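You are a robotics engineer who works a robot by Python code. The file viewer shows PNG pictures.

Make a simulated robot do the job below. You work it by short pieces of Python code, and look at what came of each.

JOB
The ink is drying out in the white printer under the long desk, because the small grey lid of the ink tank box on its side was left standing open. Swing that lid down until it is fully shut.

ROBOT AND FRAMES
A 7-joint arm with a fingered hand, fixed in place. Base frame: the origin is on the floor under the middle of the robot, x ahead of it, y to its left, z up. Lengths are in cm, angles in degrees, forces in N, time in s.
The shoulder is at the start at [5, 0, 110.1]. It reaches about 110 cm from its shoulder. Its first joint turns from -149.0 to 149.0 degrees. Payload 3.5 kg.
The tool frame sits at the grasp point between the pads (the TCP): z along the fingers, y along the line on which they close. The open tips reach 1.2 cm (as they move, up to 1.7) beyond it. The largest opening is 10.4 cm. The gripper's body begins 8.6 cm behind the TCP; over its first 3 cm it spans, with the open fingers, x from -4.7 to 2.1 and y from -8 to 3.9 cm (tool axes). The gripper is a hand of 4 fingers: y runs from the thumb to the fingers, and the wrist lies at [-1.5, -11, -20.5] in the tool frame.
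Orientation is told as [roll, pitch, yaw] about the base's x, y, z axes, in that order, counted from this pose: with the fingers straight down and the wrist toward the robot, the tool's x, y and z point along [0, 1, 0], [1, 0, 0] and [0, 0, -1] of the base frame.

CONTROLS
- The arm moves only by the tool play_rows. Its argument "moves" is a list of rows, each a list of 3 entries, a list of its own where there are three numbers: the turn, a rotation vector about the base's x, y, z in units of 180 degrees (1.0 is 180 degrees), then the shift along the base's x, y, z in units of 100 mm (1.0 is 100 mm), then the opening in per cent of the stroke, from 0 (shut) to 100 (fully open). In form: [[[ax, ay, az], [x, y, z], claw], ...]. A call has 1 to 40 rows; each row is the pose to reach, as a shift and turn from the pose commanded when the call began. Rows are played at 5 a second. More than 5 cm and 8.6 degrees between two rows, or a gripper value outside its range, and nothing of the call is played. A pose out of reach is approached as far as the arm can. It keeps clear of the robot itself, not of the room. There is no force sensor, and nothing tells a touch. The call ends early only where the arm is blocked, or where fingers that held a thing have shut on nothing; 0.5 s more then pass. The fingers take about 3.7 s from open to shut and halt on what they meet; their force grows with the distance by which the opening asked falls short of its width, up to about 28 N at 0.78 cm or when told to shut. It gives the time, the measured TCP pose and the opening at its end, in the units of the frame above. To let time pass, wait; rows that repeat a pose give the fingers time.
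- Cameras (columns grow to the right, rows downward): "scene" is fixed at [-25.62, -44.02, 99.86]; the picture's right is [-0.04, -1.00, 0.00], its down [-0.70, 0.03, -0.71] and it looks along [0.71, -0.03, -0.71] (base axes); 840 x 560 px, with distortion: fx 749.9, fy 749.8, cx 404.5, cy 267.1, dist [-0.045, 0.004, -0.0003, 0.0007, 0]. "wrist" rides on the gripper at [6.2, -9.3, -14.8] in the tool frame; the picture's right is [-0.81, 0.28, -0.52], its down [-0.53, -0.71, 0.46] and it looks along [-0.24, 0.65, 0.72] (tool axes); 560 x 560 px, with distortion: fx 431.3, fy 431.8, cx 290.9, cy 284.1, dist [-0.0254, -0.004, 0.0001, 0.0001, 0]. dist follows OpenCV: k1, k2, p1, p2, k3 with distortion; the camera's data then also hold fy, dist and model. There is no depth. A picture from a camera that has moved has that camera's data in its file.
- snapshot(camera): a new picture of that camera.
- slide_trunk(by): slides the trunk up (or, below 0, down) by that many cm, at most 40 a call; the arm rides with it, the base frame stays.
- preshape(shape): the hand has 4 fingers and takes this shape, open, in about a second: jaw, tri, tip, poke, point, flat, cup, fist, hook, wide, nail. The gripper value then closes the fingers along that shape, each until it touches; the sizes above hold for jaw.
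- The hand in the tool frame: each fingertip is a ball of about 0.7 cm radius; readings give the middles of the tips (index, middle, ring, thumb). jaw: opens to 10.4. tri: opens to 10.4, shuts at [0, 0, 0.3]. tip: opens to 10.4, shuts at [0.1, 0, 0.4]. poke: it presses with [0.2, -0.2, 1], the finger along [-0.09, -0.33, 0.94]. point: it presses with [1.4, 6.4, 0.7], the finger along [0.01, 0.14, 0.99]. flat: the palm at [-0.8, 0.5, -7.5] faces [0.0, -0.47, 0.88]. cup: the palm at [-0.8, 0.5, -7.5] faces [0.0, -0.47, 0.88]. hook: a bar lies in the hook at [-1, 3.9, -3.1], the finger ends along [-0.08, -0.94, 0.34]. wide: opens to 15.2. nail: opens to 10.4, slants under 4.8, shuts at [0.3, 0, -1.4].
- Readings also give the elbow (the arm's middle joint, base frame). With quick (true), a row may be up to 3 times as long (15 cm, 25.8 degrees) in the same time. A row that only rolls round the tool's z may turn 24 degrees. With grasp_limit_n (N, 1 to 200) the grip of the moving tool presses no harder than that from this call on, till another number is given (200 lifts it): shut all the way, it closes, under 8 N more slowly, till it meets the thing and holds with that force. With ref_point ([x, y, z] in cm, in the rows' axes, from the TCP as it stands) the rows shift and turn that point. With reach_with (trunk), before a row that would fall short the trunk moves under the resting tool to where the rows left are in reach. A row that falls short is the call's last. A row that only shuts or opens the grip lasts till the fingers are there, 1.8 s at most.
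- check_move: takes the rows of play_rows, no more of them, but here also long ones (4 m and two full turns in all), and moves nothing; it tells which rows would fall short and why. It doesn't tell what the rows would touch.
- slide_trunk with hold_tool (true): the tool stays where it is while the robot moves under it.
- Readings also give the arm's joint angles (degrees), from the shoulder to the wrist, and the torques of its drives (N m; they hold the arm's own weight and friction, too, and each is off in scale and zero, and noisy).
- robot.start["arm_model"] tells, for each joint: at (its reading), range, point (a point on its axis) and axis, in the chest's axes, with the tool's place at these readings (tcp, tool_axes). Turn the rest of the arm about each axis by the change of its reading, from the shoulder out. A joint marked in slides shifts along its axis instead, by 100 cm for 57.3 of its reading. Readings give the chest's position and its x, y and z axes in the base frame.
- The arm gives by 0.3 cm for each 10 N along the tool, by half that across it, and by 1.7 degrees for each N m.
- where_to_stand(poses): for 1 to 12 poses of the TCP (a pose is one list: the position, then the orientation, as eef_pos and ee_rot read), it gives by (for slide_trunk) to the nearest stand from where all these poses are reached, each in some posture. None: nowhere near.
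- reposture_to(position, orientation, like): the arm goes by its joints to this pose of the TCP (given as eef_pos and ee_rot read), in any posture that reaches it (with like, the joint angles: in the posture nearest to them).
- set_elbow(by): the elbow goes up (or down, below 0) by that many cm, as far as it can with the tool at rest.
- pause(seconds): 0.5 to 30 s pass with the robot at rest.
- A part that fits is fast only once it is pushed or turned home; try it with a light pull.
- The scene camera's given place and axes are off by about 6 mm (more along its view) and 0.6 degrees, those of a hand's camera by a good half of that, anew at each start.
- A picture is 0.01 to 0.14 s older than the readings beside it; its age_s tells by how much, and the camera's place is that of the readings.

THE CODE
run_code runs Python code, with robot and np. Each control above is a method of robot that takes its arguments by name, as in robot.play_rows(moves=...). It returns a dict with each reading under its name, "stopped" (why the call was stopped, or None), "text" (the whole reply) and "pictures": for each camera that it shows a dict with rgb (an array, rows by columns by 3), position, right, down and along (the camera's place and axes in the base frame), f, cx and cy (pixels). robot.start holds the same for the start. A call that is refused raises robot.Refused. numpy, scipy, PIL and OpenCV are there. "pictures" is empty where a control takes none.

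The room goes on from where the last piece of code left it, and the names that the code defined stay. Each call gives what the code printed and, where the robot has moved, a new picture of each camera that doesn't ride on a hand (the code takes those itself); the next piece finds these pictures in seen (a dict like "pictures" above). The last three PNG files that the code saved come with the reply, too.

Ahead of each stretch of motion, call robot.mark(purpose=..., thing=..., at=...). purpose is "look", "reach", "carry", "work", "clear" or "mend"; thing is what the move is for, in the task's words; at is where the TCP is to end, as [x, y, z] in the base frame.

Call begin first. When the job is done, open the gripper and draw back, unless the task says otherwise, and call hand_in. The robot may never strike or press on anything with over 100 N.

Request:
begin()

```text
The code runs in /workdir/runs/start0.
time_s: 0.0
eef_pos: [24.35, -30.61, 65.36]
ee_rot: [0.0, 0.0, 0.0]
finger_gap: 10.35
shape: jaw
fingertips: [[0.55, 5.77, 0.26], [-1.11, 5.89, 0.42], [-2.89, 5.94, -0.01], [-0.04, -5.83, 0.24]]
joint angles: [75.3, 53.9, 0.3, 0.3, 46.3, -53.6, -103.8]
joint torques: [-0.37, 11.49, -22.04, -15.69, 0.39, -0.27, 0.28]
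elbow: [11.15, -24.2, 91.42]
trunk travel left (down, up): [-58.6, 12.4]
chest position: [-0.1, 0.01, 110.03]
chest axes: [[1.0, 0.0004, 0.001], [-0.0004, 1.0, 0.0001], [-0.001, -0.0001, 1.0]]
at 0 s; pictures: scene
```

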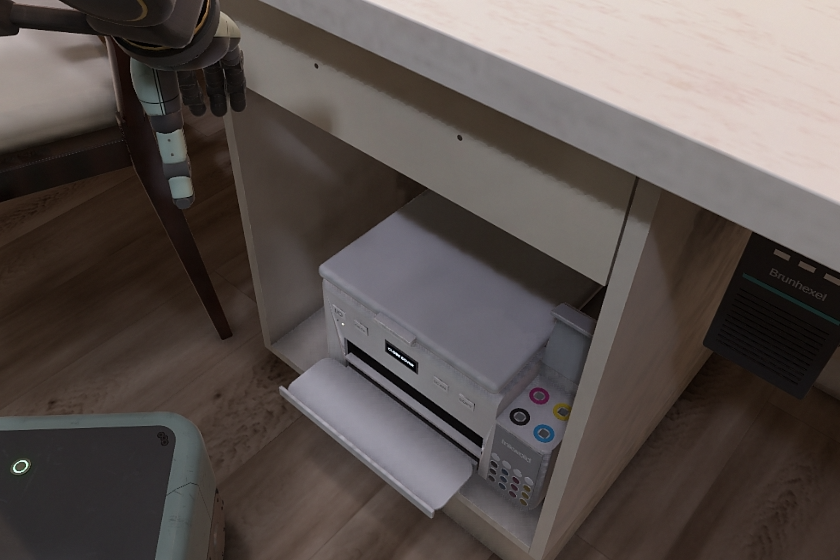

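```python
from PIL import Image
import cv2, json
print(robot.start.keys())
print(robot.start['text'])
print(robot.start['arm_model'])
s=robot.snapshot(camera='scene'); S0=s['pictures']['scene']
print({k:v for k,v in S0.items() if k!='rgb'})
w=robot.snapshot(camera='wrist'); W0=w['pictures']['wrist']
print({k:v for k,v in W0.items() if k!='rgb'})
Image.fromarray(W0['rgb']).save('w0.png')
Image.fromarray(S0['rgb']).crop((440,260,680,560)).resize((960,1200),Image.LANCZOS).save('s0c.png')
```

```text
dict_keys(['stopped', 'text', 'time_s', 'eef_pos', 'ee_rot', 'finger_gap', 'shape', 'fingertips', 'joint angles', 'joint torques', 'elbow', 'trunk travel left (down, up)', 'chest position', 'chest axes', 'pictures', 'arm_model'])
time_s: 0.0
eef_pos: [24.35, -30.61, 65.36]
ee_rot: [0.0, 0.0, 0.0]
finger_gap: 10.35
shape: jaw
fingertips: [[0.55, 5.77, 0.26], [-1.11, 5.89, 0.42], [-2.89, 5.94, -0.01], [-0.04, -5.83, 0.24]]
joint angles: [75.3, 53.9, 0.3, 0.3, 46.3, -53.6, -103.8]
joint torques: [-0.37, 11.49, -22.04, -15.69, 0.39, -0.27, 0.28]
elbow: [11.15, -24.2, 91.42]
trunk travel left (down, up): [-58.6, 12.4]
chest position: [-0.1, 0.01, 110.03]
chest axes: [[1.0, 0.0004, 0.001], [-0.0004, 1.0, 0.0001], [-0.001, -0.0001, 1.0]]
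{'at': [75.34, 53.87, 0.33, 0.33, 46.32, -53.56, -103.77], 'range': [[-147.0, 147.0], [38.0, 138.0], [0.0, 14.0], [0.0, 14.0], [-164.0, 164.0], [-115.0, 115.0], [-172.0, 172.0]], 'point': [[5.09, 0.01, -12.94], [5.1, 0.01, 0.06], [10.93, -22.32, -16.79], [11.45, -24.32, -18.31], [11.45, -24.32, -18.31], [13.49, -32.14, -24.2], [17.39, -32.14, -29.4]], 'axis': [[-0.001, -0.0001, -1.0], [-0.9675, -0.253, 0.0009], [0.2038, -0.7814, -0.5898], [0.2038, -0.7814, -0.5898], [0.2038, -0.7814, -0.5898], [-0.7766, 0.2378, -0.5834], [0.6006, -0.0001, -0.7995]], 'slides': [False, False, True, True, False, False, False], 'tcp': [24.5, -30.64, -44.74], 'tool_axes': [[0.0, 1.0, -0.0001], [1.0, 0.0, -0.0015], [-0.0015, -0.0001, -1.0]]}
{'position': array([-25.62, -44.02,  99.86]), 'right': array([-0.0419, -0.9991,  0.    ]), 'down': array([-0.7044,  0.0296, -0.7092]), 'along': array([ 0.7085, -0.0297, -0.7051]), 'f': 749.9, 'cx': 404.5, 'cy': 267.1, 'fy': 749.8, 'dist': array([-0.045 ,  0.004 , -0.0003,  0.0007,  0.    ]), 'model': 'radial', 'age_s': 0.037}
{'position': array([ 15.12, -24.39,  79.99]), 'right': array([ 0.2765, -0.8097,  0.5177]), 'down': array([-0.7132, -0.534 , -0.4542]), 'along': array([ 0.6442, -0.2436, -0.725 ]), 'f': 431.3, 'cx': 290.9, 'cy': 284.1, 'fy': 431.8, 'dist': array([-0.0254, -0.004 ,  0.0001,  0.0001,  0.    ]), 'model': 'radial', 'age_s': 0.038}
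at 0 s; pictures: w0.png, s0c.png
```

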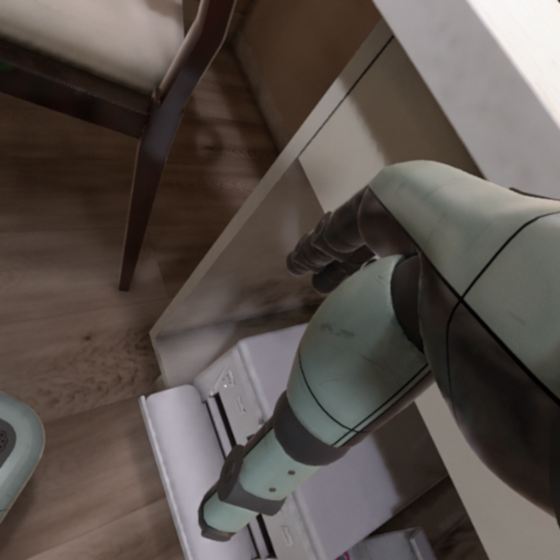

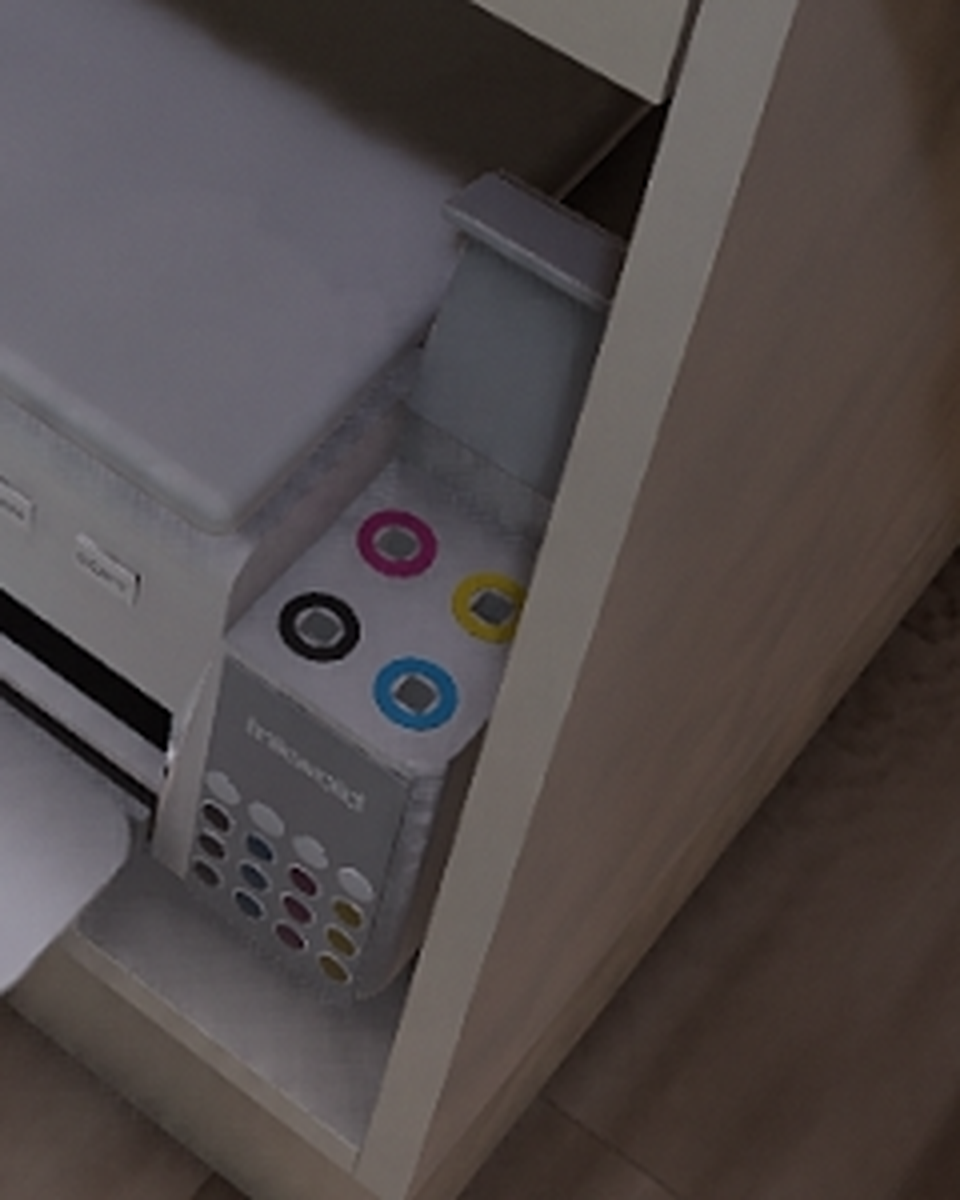

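```python
def crop(P,box,sc,name,gain=1.0,grid=20):
    from PIL import ImageDraw
    a=np.clip(255*(P['rgb']/255.)**(1/gain),0,255).astype(np.uint8)
    im=Image.fromarray(a).crop(box).resize(((box[2]-box[0])*sc,(box[3]-box[1])*sc),Image.BICUBIC)
    d=ImageDraw.Draw(im)
    for x in range((box[0]//grid+1)*grid,box[2],grid):
        d.line([((x-box[0]+.5)*sc,0),((x-box[0]+.5)*sc,8)],fill=(255,255,0)); d.text(((x-box[0]+.5)*sc+2,8),str(x),fill=(255,255,0))
    for y in range((box[1]//grid+1)*grid,box[3],grid):
        d.line([(0,(y-box[1]+.5)*sc),(8,(y-box[1]+.5)*sc)],fill=(255,255,0)); d.text((10,(y-box[1]+.5)*sc-4),str(y),fill=(255,255,0))
    im.save(name); return im
def ray(P,uv):
    K=np.array([[P['f'],0,P['cx']],[0,P['fy'],P['cy']],[0,0,1.]])
    n=cv2.undistortPoints(np.array([[uv]],float),K,np.array(P['dist'],float))[0,0]
    d=n[0]*P['right']+n[1]*P['down']+P['along']; return np.array(P['position'],float),d/np.linalg.norm(d)
def proj(P,X):
    X=np.atleast_2d(X)-P['position']; c=np.stack([X@P['right'],X@P['down'],X@P['along']],1)
    K=np.array([[P['f'],0,P['cx']],[0,P['fy'],P['cy']],[0,0,1.]])
    return cv2.projectPoints(c.astype(float),np.zeros(3),np.zeros(3),K,np.array(P['dist'],float))[0][:,0]
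def tri(*obs):
    A=np.zeros((3,3));b=np.zeros(3);rs=[]
    for P,uv in obs:
        o,d=ray(P,uv);M=np.eye(3)-np.outer(d,d);A+=M;b+=M@o;rs.append((o,M))
    X=np.linalg.solve(A,b);return X,[round(float(np.linalg.norm(M@(X-o))),2) for o,M in rs]
def onz(P,uv,z):
    o,d=ray(P,uv);return o+d*(z-o[2])/d[2]
np.set_printoptions(precision=2,suppress=True)
crop(W0,(120,300,480,560),4,'a.png',1.3)
crop(S0,(240,160,520,440),4,'b.png',1.3)
crop(S0,(420,140,720,560),3,'c.png',1.4)
```

```text
at 0 s; pictures: a.png, b.png, c.png
```

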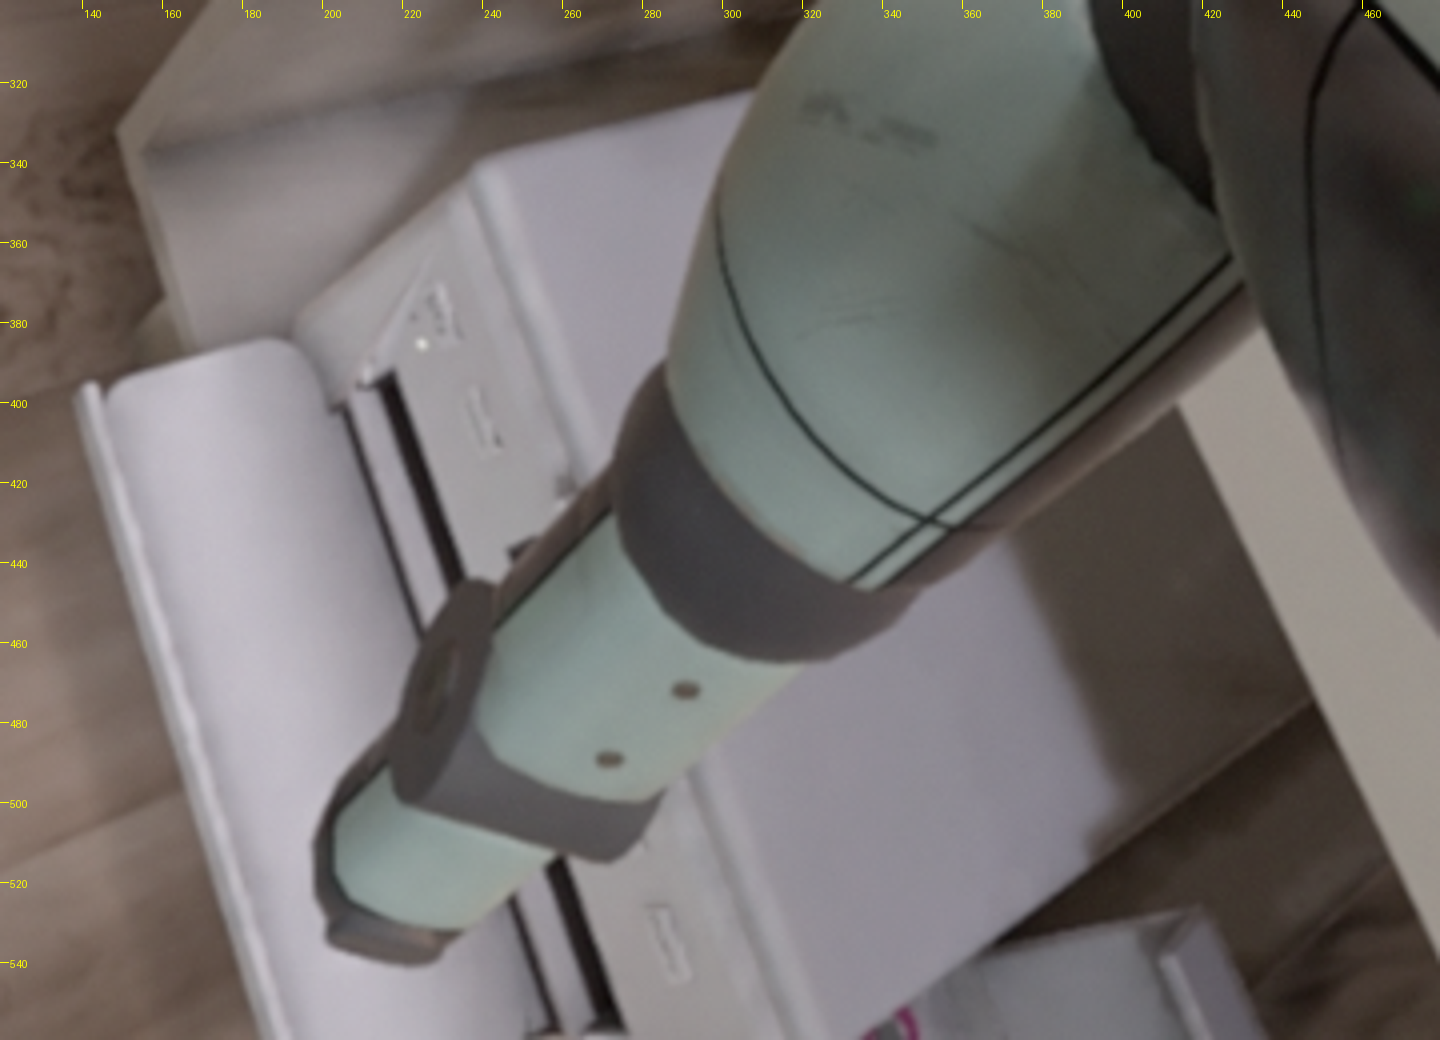

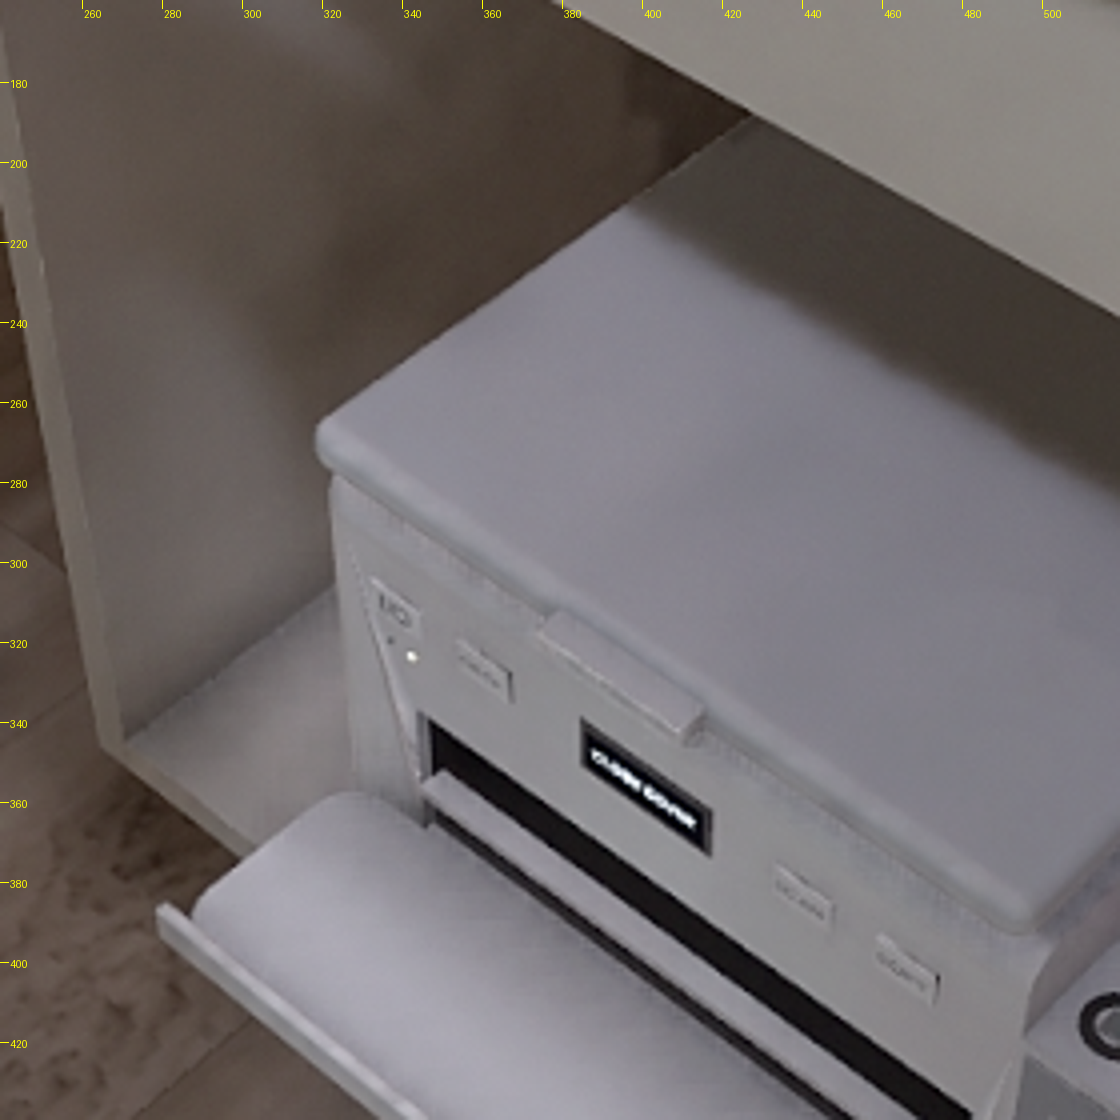

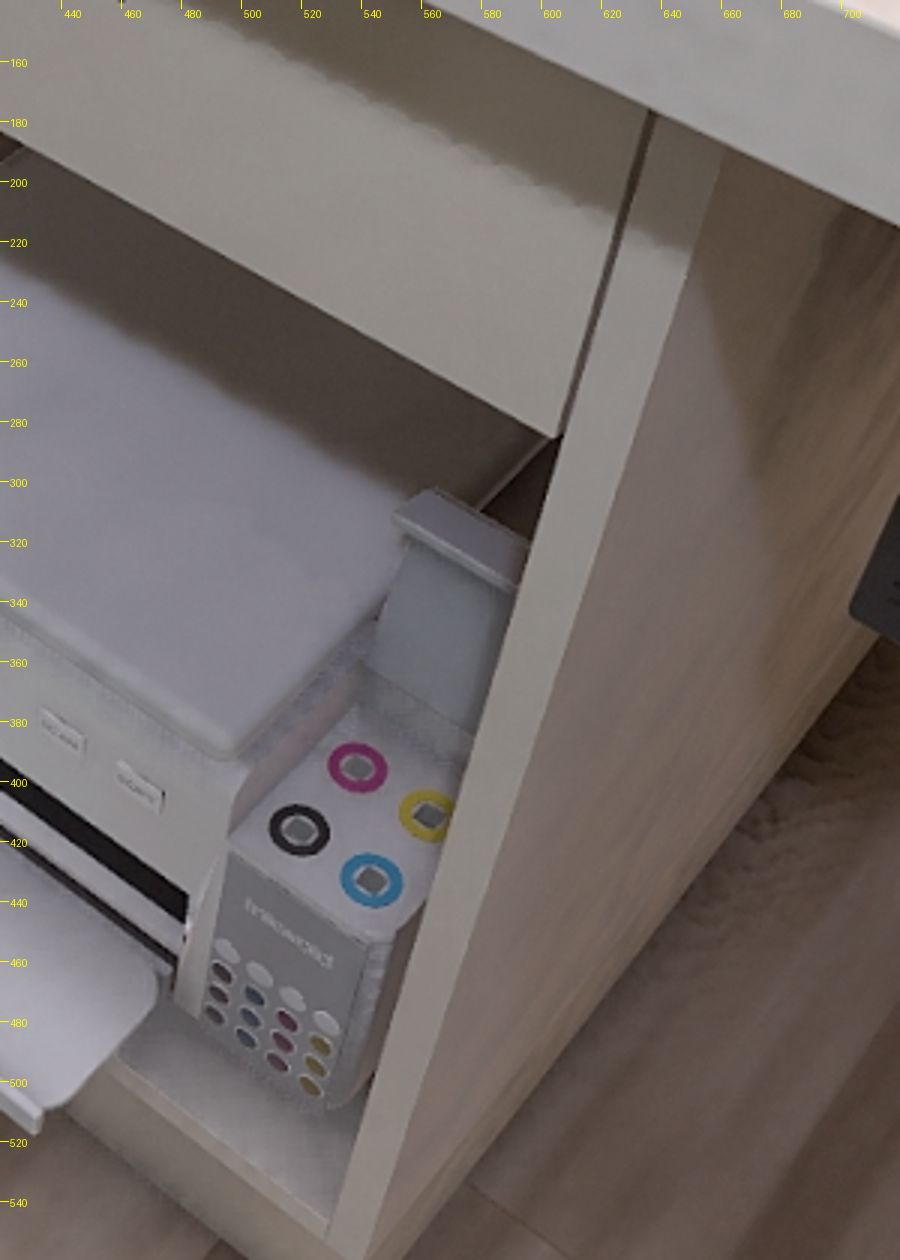

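```python
pts={'led':((342.5,323.5),(224.8,385.5)),
'tray lip L':((280,386),(141,396)),
'shelf corner L':((270,346),(155,337)),
'panel L bot':((265,346),(149,332)),
'scanner corner':((321,265),(240,340)),
'copy':((466,401.5),(286.5,535)),
'feed':((361,327.5),(240.5,405)),
'magenta':((538.5,395.5),(341,559)),
'lid top back L':((564.5,302.5),(419,526)),
'lid lip L':((551,311),(410,538)),
'slot TL':((346,338),(217,392)),
}
for k,(a,b) in pts.items(): print(k,*tri((S0,a),(W0,b)))
# lines
def line2(a,b):
    ns=[];ds=[]
    for P,u,v in (a,b):
        o,d1=ray(P,u);_,d2=ray(P,v);n=np.cross(d1,d2);n/=np.linalg.norm(n);ns.append(n);ds.append(n@o)
    out=[]
    for uv in a[1:]:
        o,d=ray(a[0],uv);out.append(o+d*(ds[1]-ns[1]@o)/(ns[1]@d))
    return out
print('drawer bottom',line2((S0,(420,183),(604,285.5)),(W0,(414,401),(479,538))))
print('drawer BL',tri((S0,(247,88)),(W0,(299,158))))
for z in (50,55):
  a,b=onz(S0,(420,183),z),onz(S0,(604,285.5),z);print(a,b,np.degrees(np.arctan2(*(b-a)[1::-1])))
a,b=onz(S0,(321,265),27),onz(S0,(494,387),27);print(a,b,np.degrees(np.arctan2(*(b-a)[1::-1])))
a,b=onz(S0,(321,264),27),onz(S0,(427,188),27);print(a,b,np.degrees(np.arctan2(*(b-a)[1::-1])))
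print('desk top',line2((S0,(330,0),(839,190)),(W0,(432,0),(559,152))))
print('desk bot',line2((S0,(262,0),(839,270)),(W0,(372,0),(485,178))))
crop(S0,(0,0,840,560),2,'a.png',1.3,40)
crop(W0,(0,0,560,560),2,'b.png',1.3,40)
```

```text
led [ 41.37 -38.95  23.6 ] [0.75, 0.75]
tray lip L [ 37.45 -30.02  15.24] [0.84, 0.84]
shelf corner L [ 48.53 -27.38  10.96] [1.18, 1.18]
panel L bot [ 49.62 -26.24   9.51] [1.05, 1.05]
scanner corner [ 44.34 -36.41  31.65] [0.53, 0.53]
copy [ 26.98 -54.05  25.02] [0.64, 0.64]
feed [ 39.03 -41.55  25.48] [0.82, 0.82]
magenta [ 27.11 -62.74  25.46] [0.56, 0.56]
lid top back L [ 31.54 -64.88  37.06] [0.44, 0.44]
lid lip L [ 29.46 -62.82  37.99] [0.41, 0.41]
slot TL [ 41.52 -39.19  20.25] [0.67, 0.67]
drawer bottom [array([ 22.63, -47.31,  61.5 ]), array([ 11.02, -59.94,  60.92])]
drawer BL (array([ 53.03, -28.81,  53.32]), [0.8, 0.8])
[ 37.09 -48.3   50.  ] [ 21.3  -64.41  50.  ] -134.4155672530561
[ 30.8  -47.87  55.  ] [ 16.6  -62.36  55.  ] -134.41556725305614
[ 48.49 -35.57  27.  ] [ 26.94 -56.87  27.  ] -135.3245491540121
[ 48.68 -35.56  27.  ] [ 64.73 -51.28  27.  ] -44.401288015252
desk top [array([ 24.03, -40.95,  76.66]), array([ -0.83, -64.32,  79.2 ])]
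desk bot [array([ 33.6 , -34.79,  72.33]), array([  0.88, -68.01,  72.31])]
at 0 s; pictures: a.png, b.png
```

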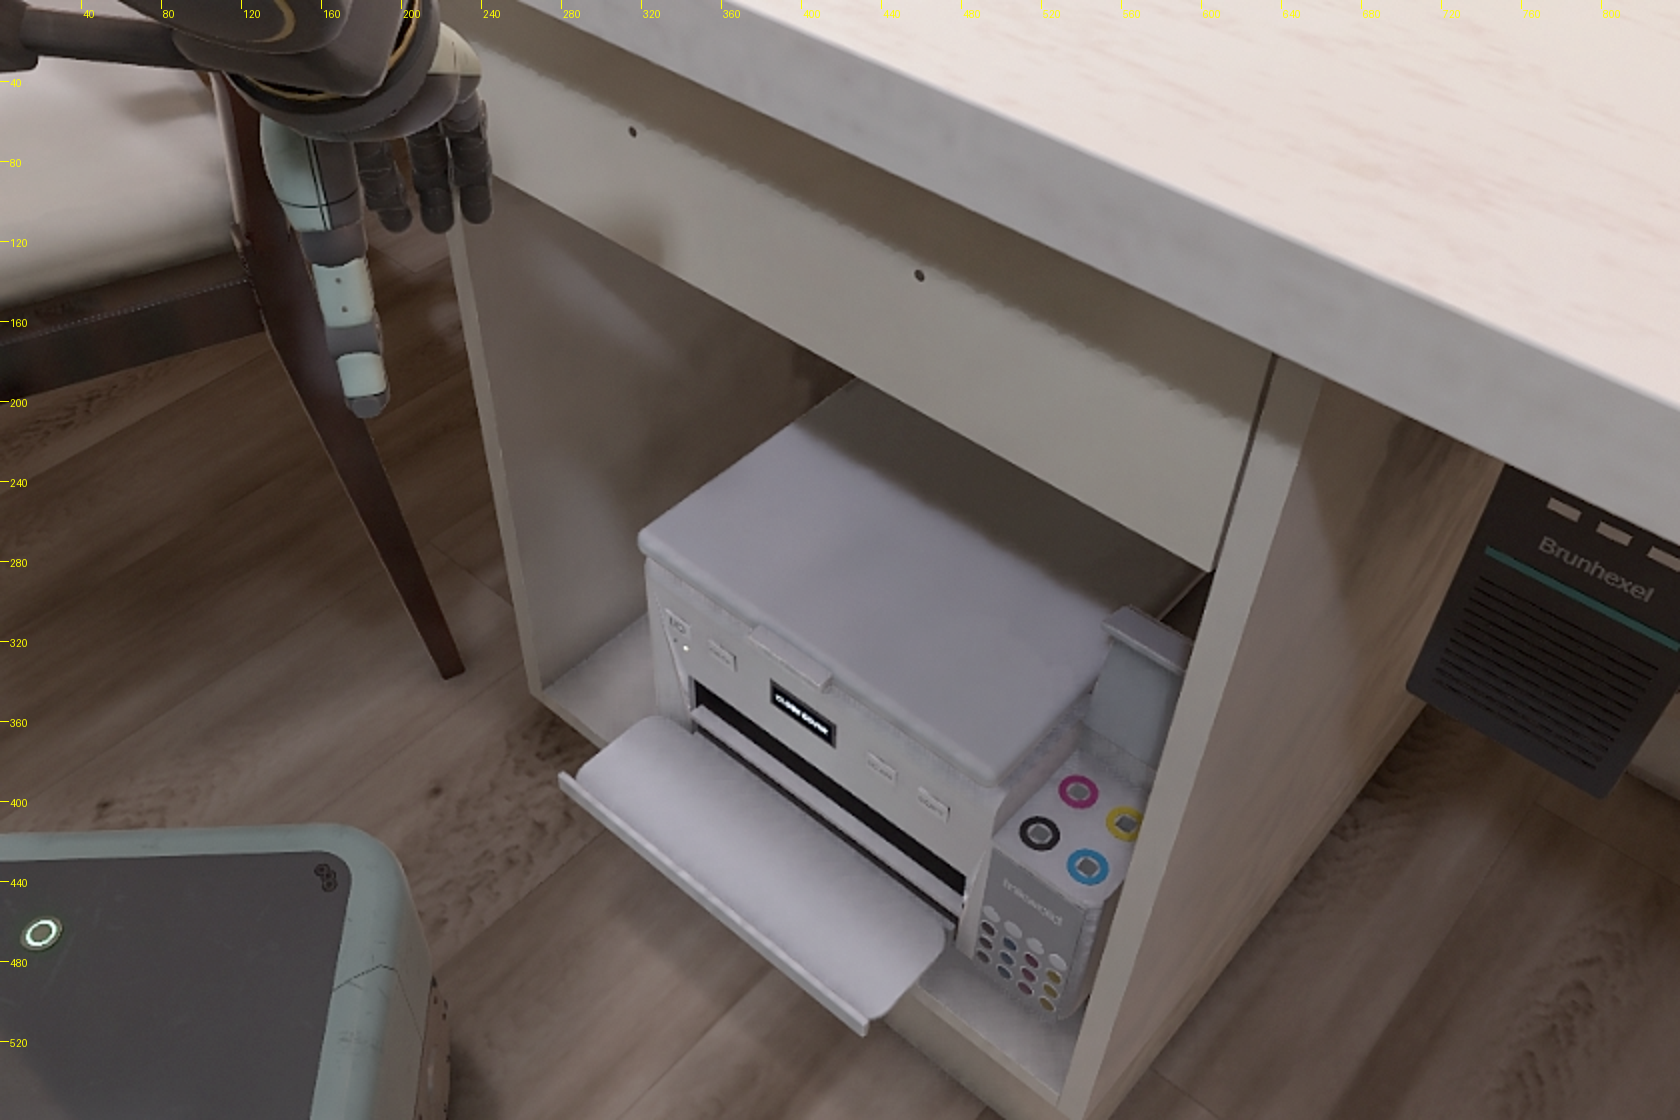

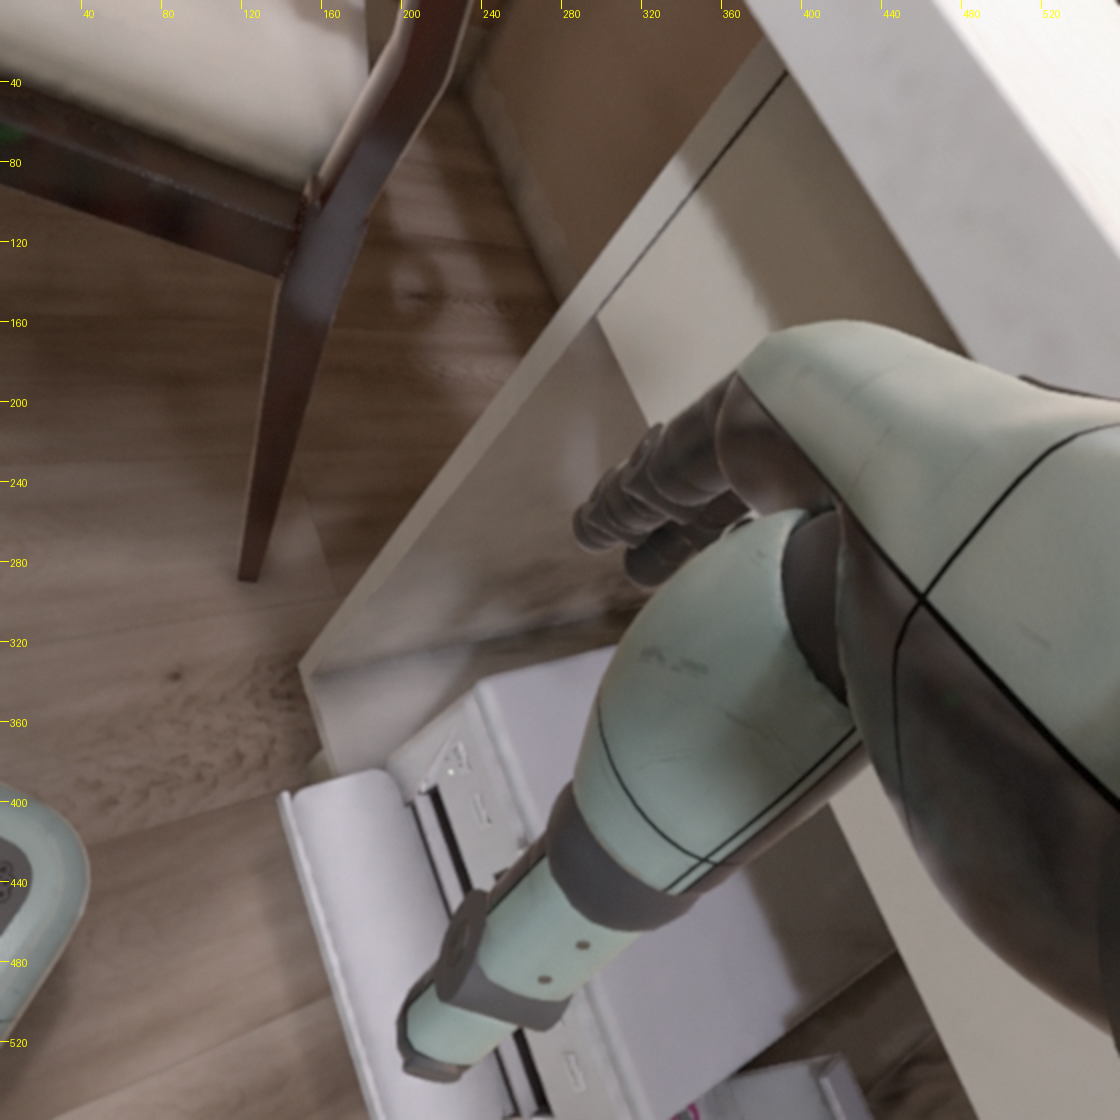

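```python
from scipy.spatial.transform import Rotation as Rot
print('base bolt',tri((S0,(163,438)),(W0,(1,440))))
print('chair foot',tri((S0,(227,337)),(W0,(124,290))), onz(S0,(227,337),0), onz(W0,(124,290),0))
U=np.array([1,-1,0])/2**.5;V=np.array([1,1,0])/2**.5;Z=np.array([0,0,1.])
D=np.stack([U,V,Z],1)
R0=np.array([[0,1,0],[1,0,0],[0,0,-1.]]).T
def Rof(e): return Rot.from_euler('xyz',e,degrees=True).as_matrix()@R0
st=robot.start
tips=np.array(st['eef_pos'])+np.array(st['fingertips'])@Rof(st['ee_rot']).T
print(proj(S0,tips),proj(W0,tips))
poses=[list(D@[50,-24,42])+[0,-40,-55],list(D@[68,-26.5,38])+[0,-40,-55],list(D@[58,-26.5,27])+[0,-15,-55]]
print(robot.where_to_stand(poses=[[float(x) for x in p] for p in poses])['text'])
crop(S0,(100,0,300,220),5,'a.png',1.4)
```

```text
base bolt (array([ 23.34, -18.6 ,  24.58]), [0.81, 0.81])
chair foot (array([ 58.6 , -18.07,   1.47]), [1.25, 1.25]) [ 58.85 -16.79   0.  ] [ 60.33 -18.93   0.  ]
[[213.56 100.55]
 [233.51 100.86]
 [253.7   95.62]
 [199.46 185.38]] [[311.24 266.17]
 [335.57 283.45]
 [367.25 297.2 ]
 [241.04 510.88]]
by: None
at 0 s; pictures: scene, a.png
```

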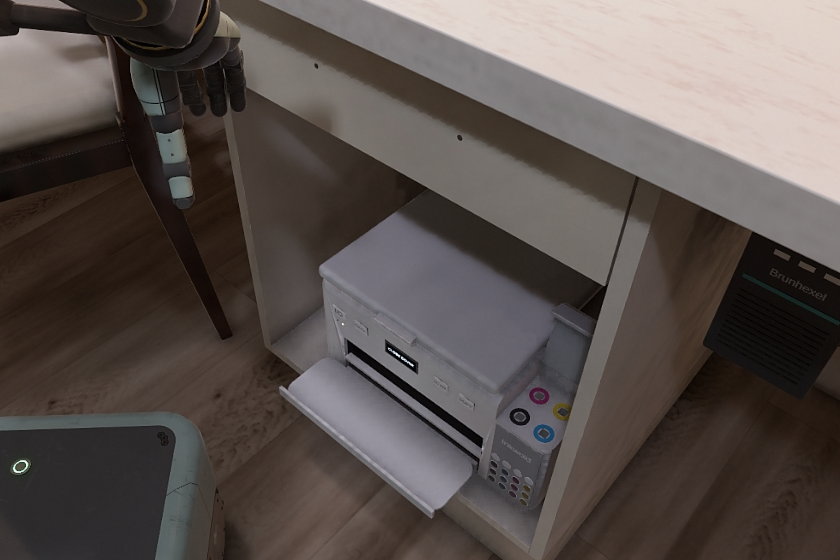

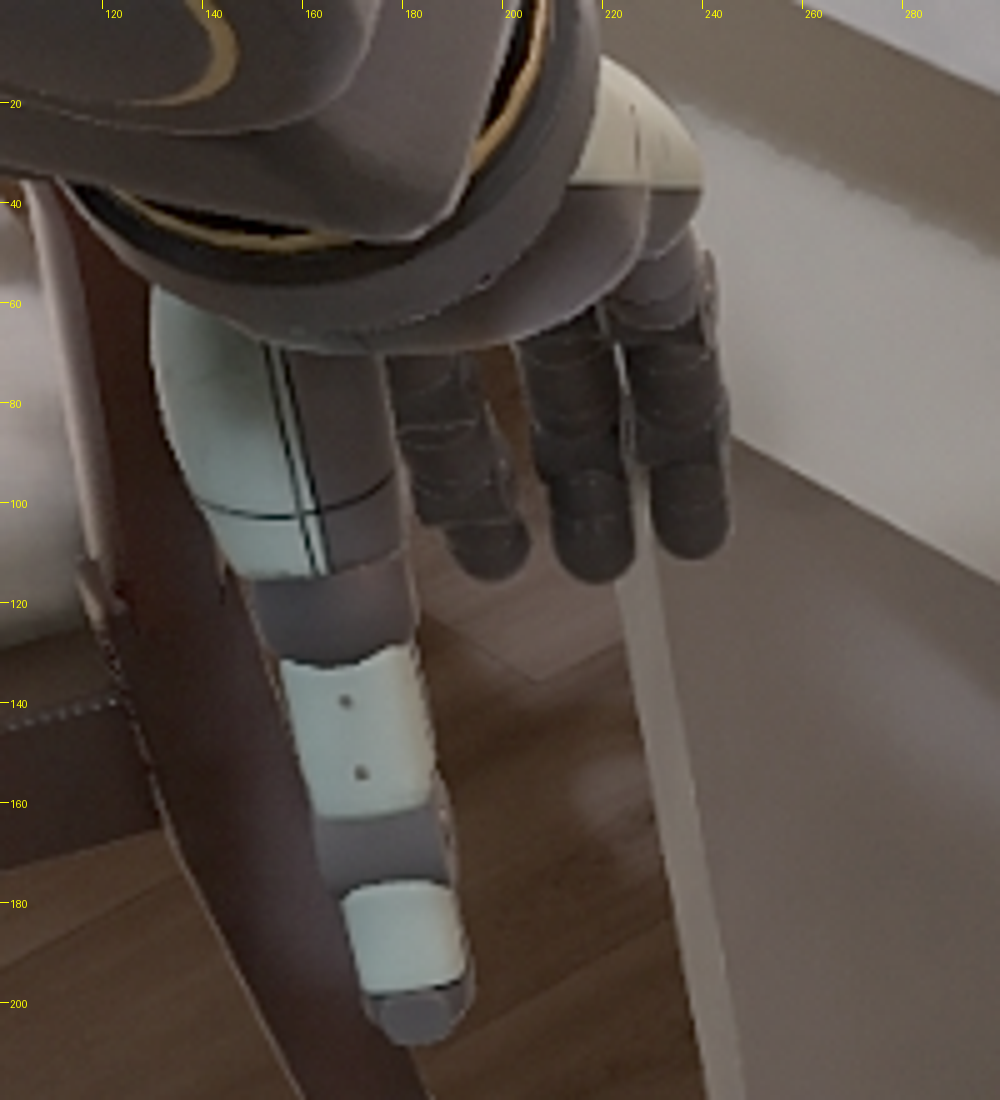

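```python
from scipy.optimize import least_squares
AM=robot.start['arm_model']
def fk(q,chest=(-0.1,0,110.03)):
    R=np.eye(3);t=np.zeros(3);P=[]
    for i in range(7):
        a=np.array(AM['axis'][i]);p=np.array(AM['point'][i]);dq=q[i]-AM['at'][i]
        if AM['slides'][i]: Ri=np.eye(3);ti=a*dq*100/57.3
        else: Ri=Rot.from_rotvec(a*np.radians(dq)).as_matrix();ti=p-Ri@p
        t=t+R@ti;R=R@Ri;P.append(R@p+t+chest)
    return R@np.array(AM['tcp'])+t+chest,R@np.array(AM['tool_axes']).T,np.array(P)
def ik(p,R,q0,cz):
    def f(x):
        q=[x[0],x[1],x[2],x[2],x[3],x[4],x[5]];pp,RR,_=fk(q,(-.1,0,cz))
        return np.r_[pp-p,20*Rot.from_matrix(RR@R.T).as_rotvec()]
    r=least_squares(f,[q0[0],q0[1],q0[2],q0[4],q0[5],q0[6]]);x=r.x
    return np.array([x[0],x[1],x[2],x[2],x[3],x[4],x[5]]),r.cost
for p in poses:
    print(np.array(p),robot.where_to_stand(poses=[[float(x) for x in p]])['text'])
    for cz in (100,90,80,70,60): print(cz,ik(np.array(p[:3]),Rof(p[3:]),AM['at'],cz)[0])
```

```text
[ 18.38 -52.33  42.     0.   -40.   -55.  ] by: None
100 [  90.34   35.66    5.97    5.97  132.4   -49.79 -153.75]
90 [  90.36   41.97    3.74    3.74  128.    -45.72 -147.23]
80 [  90.37   50.31    1.75    1.75  120.67  -41.01 -137.19]
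70 [  90.39   61.27    0.13    0.13  108.14  -36.45 -121.19]
60 [ 90.4   75.09  -0.94  -0.94  88.72 -34.4  -97.48]
[ 29.34 -66.82  38.     0.   -40.   -55.  ] by: -30.0
100 [  77.85   43.73    9.72    9.72  142.51  -38.48 -154.39]
90 [  77.86   49.64    7.76    7.76  137.29  -33.96 -147.93]
80 [  77.87   56.81    6.04    6.04  128.7   -29.06 -137.88]
70 [  77.88   65.37    4.65    4.65  114.16  -24.56 -121.64]
60 [ 77.89  75.27   3.68   3.68  91.68 -22.31 -97.19]
[ 22.27 -59.75  27.     0.   -15.   -55.  ] by: -30.0
100 [  81.7    40.58    9.7     9.7   110.77  -22.29 -129.47]
90 [  81.71   46.18    7.62    7.62   96.98  -20.95 -114.65]
80 [ 81.72  53.08   5.76   5.76  79.   -21.2  -95.41]
70 [ 81.73  61.49   4.2    4.2   60.04 -24.2  -74.91]
60 [ 81.74  71.47   3.06   3.06  44.64 -30.37 -57.63]
at 0 s; pictures: scene
```

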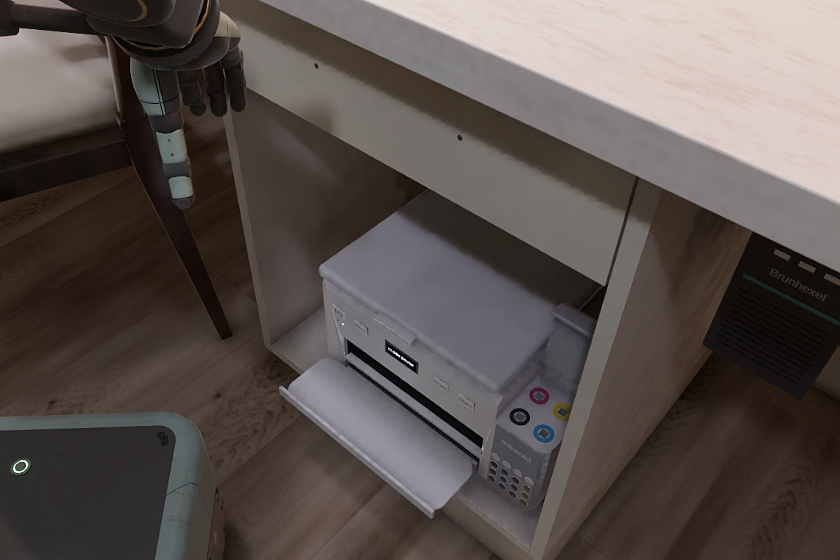

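```python
def P6(u,v,z,r,p,y): return [float(x) for x in list(D@[u,v,z])+[r,p,y]]
for a in [(50,-20,40,0,-35,-55),(52,-22,40,0,-35,-55),(54,-23,40,0,-35,-55),(50,-24,42,0,-35,-55),(50,-24,38,0,-35,-55),(48,-18,38,0,-25,-45),(52,-20,38,0,-30,-50),(58,-24,40,0,-35,-55)]:
    p=P6(*a);print(a,robot.where_to_stand(poses=[p])['text'],ik(np.array(p[:3]),Rof(p[3:]),AM['at'],80)[0])
```

```text
(50, -20, 40, 0, -35, -55) by: None [  84.73   48.52    1.34    1.34  123.79  -34.61 -139.08]
(52, -22, 40, 0, -35, -55) by: -40.0 [  85.14   50.81    1.95    1.95  120.43  -33.66 -135.33]
(54, -23, 40, 0, -35, -55) by: -30.0 [  84.35   52.43    2.44    2.44  119.21  -32.32 -133.3 ]
(50, -24, 42, 0, -35, -55) by: -30.0 [  89.61   52.65    1.57    1.57  113.01  -35.97 -129.68]
(50, -24, 38, 0, -35, -55) by: -40.0 [  89.6    48.86    2.3     2.3   117.61  -37.59 -135.42]
(48, -18, 38, 0, -25, -45) by: None [  86.73   50.88    1.32    1.32   95.04  -36.2  -118.92]
(52, -20, 38, 0, -30, -50) by: -40.0 [  84.14   51.07    2.13    2.13  108.73  -33.09 -126.82]
(58, -24, 40, 0, -35, -55) by: -30.0 [  81.96   54.99    3.31    3.31  118.44  -29.39 -130.76]
at 0 s; pictures: scene
```

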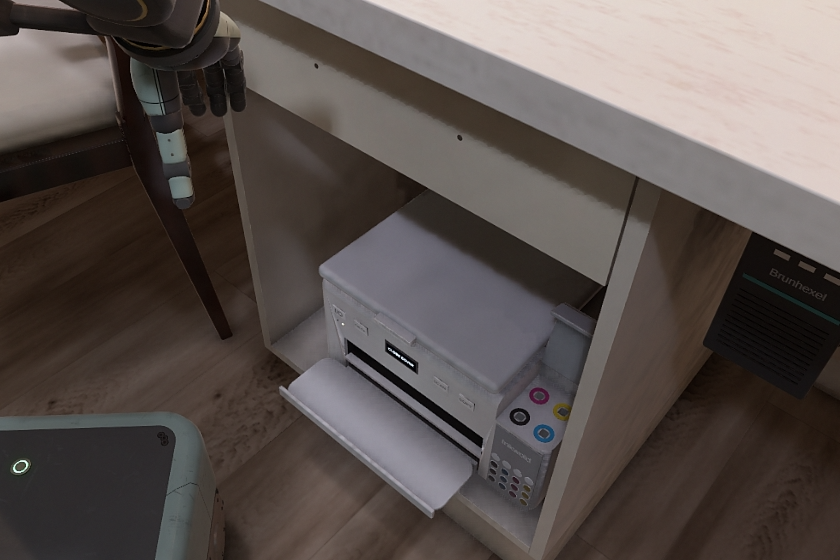

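```python
robot.mark(purpose='reach',thing='grey lid of the ink tank box',at=[24.35,-30.61,35.4])
r=robot.slide_trunk(by=-30);print(r['text'])
r=robot.preshape(shape='hook');print(r['text'])
st1=r
S1=robot.snapshot(camera='scene')['pictures']['scene'];W1=robot.snapshot(camera='wrist')['pictures']['wrist']
crop(W1,(0,0,560,560),2,'a.png',1.3,40)
crop(S1,(100,180,380,440),4,'b.png',1.3)
```

```text
time_s: 1.2
eef_pos: [24.33, -30.67, 63.74]
ee_rot: [0.0, -0.1, 0.0]
finger_gap: 10.35
shape: jaw
fingertips: [[0.55, 5.77, 0.26], [-1.11, 5.89, 0.42], [-2.89, 5.94, -0.01], [-0.04, -5.83, 0.24]]
joint angles: [75.4, 53.8, 0.3, 0.3, 46.4, -53.6, -103.9]
joint torques: [-0.04, 11.75, -22.44, -15.72, 0.43, -0.19, 0.26]
elbow: [11.48, -24.23, 90.15]
trunk travel left (down, up): [-57.2, 13.8]
chest position: [-0.11, -0.02, 108.57]
chest axes: [[1.0, 0.0, 0.0009], [0.0, 1.0, 0.0001], [-0.0009, -0.0001, 1.0]]
stopped: the arm was blocked (arm near the robot's body); the commanded pose is now the measured one
time_s: 2.8
eef_pos: [24.28, -30.67, 63.75]
ee_rot: [0.0, -0.1, 0.0]
finger_gap: 3.99
shape: hook
fingertips: [[0.69, 3.35, -1.57], [-1.1, 3.78, -0.86], [-2.78, 3.35, -1.23], [4.82, 4.91, -4.24]]
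joint angles: [75.5, 53.8, 0.3, 0.3, 46.4, -53.6, -103.9]
joint torques: [-0.67, 11.18, -21.9, -15.16, 0.41, -0.23, 0.27]
elbow: [11.13, -24.18, 90.59]
trunk travel left (down, up): [-57.2, 13.8]
chest position: [-0.11, -0.02, 108.59]
chest axes: [[1.0, 0.0, 0.001], [0.0, 1.0, 0.0001], [-0.001, -0.0001, 1.0]]
at 3 s; pictures: scene, a.png, b.png
```

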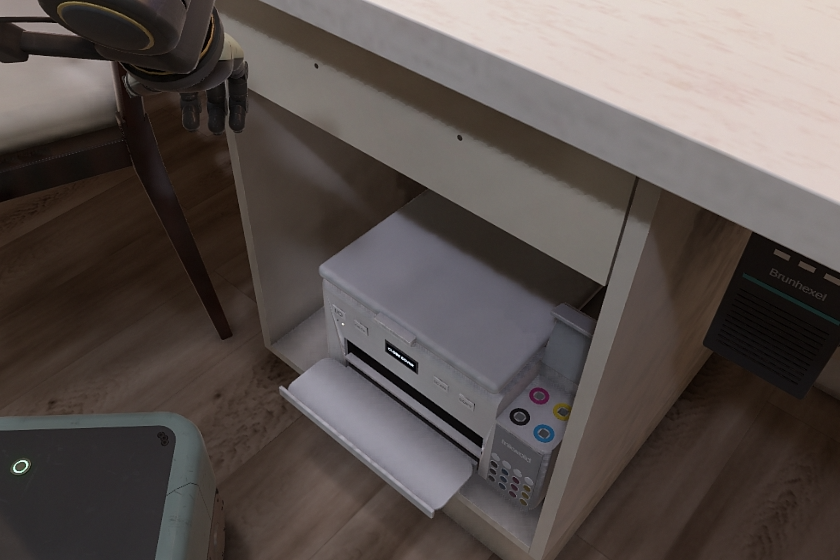

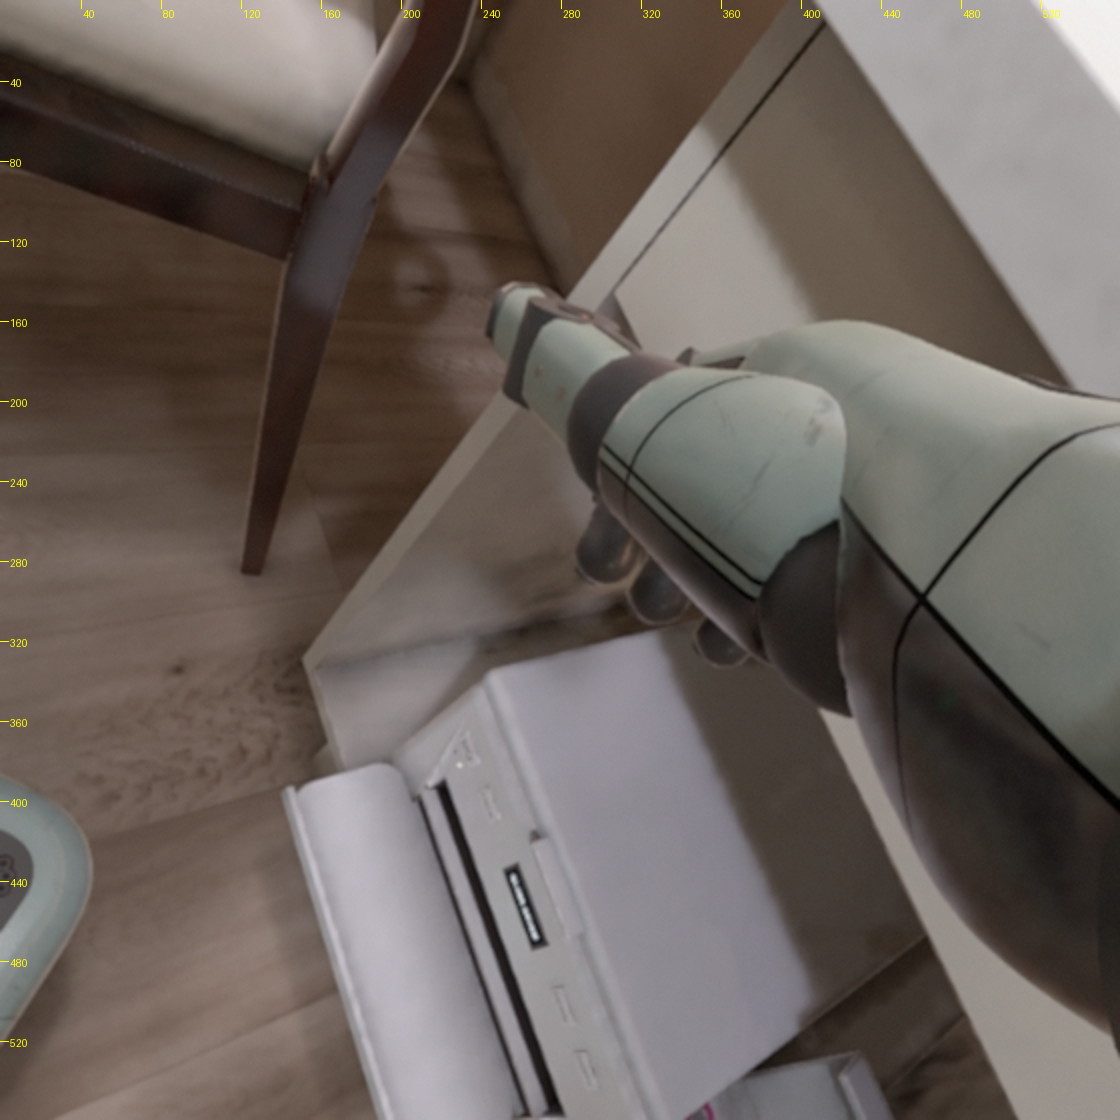

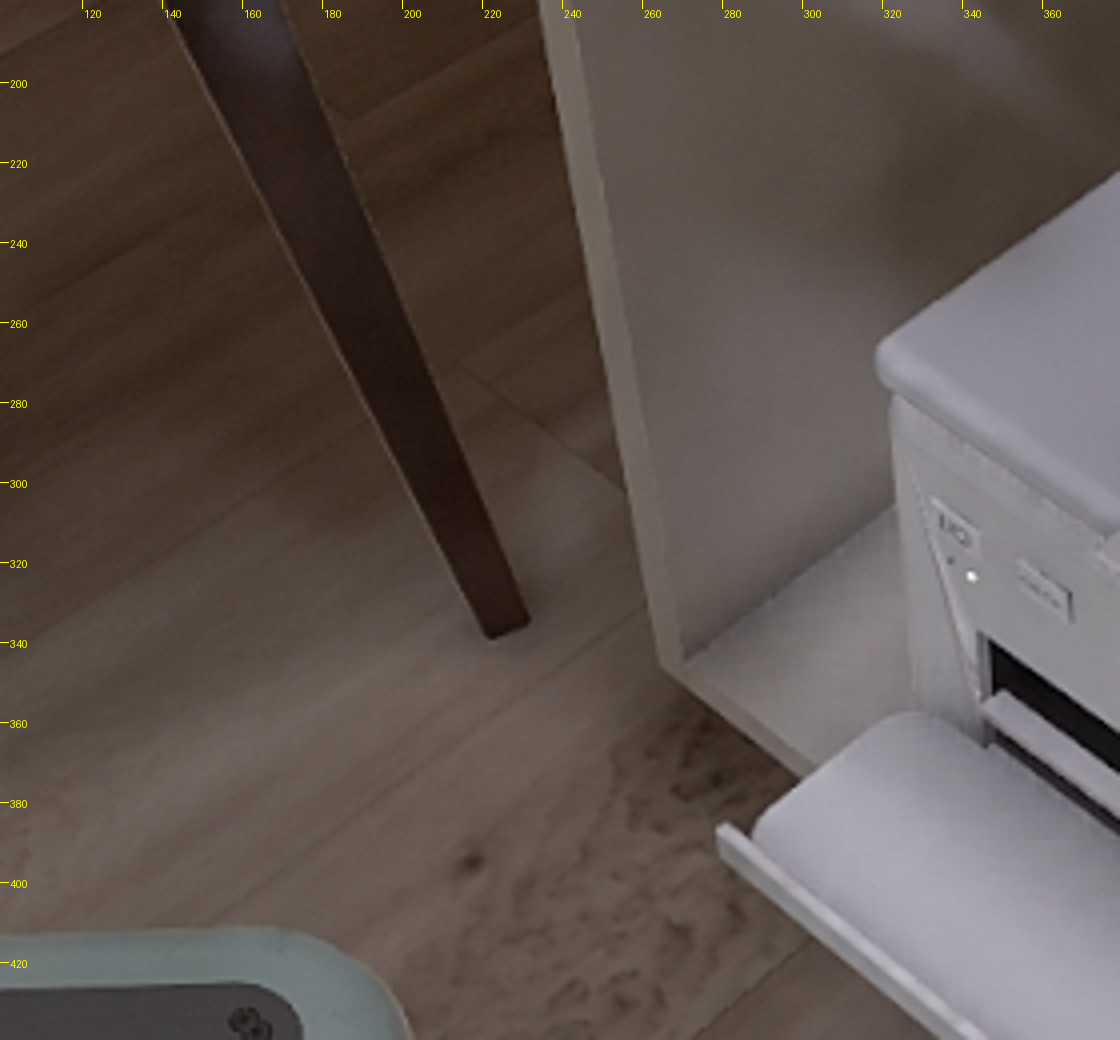

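```python
def tipsw(st): return np.array(st['eef_pos'])+np.array(st['fingertips'])@Rof(st['ee_rot']).T
print(proj(W1,tipsw(st1)),proj(S1,tipsw(st1)))
crop(W1,(220,120,420,360),5,'a.png',1.5)
crop(W0,(260,190,400,320),7,'b.png',1.7)
crop(W1,(200,340,480,560),5,'c.png',1.3)
```

```text
[[313.65 286.07]
 [337.78 306.54]
 [368.72 328.76]
 [277.55 172.42]] [[207.85 114.65]
 [231.52 118.37]
 [250.43 116.96]
 [154.25  77.71]]
at 3 s; pictures: a.png, b.png, c.png
```

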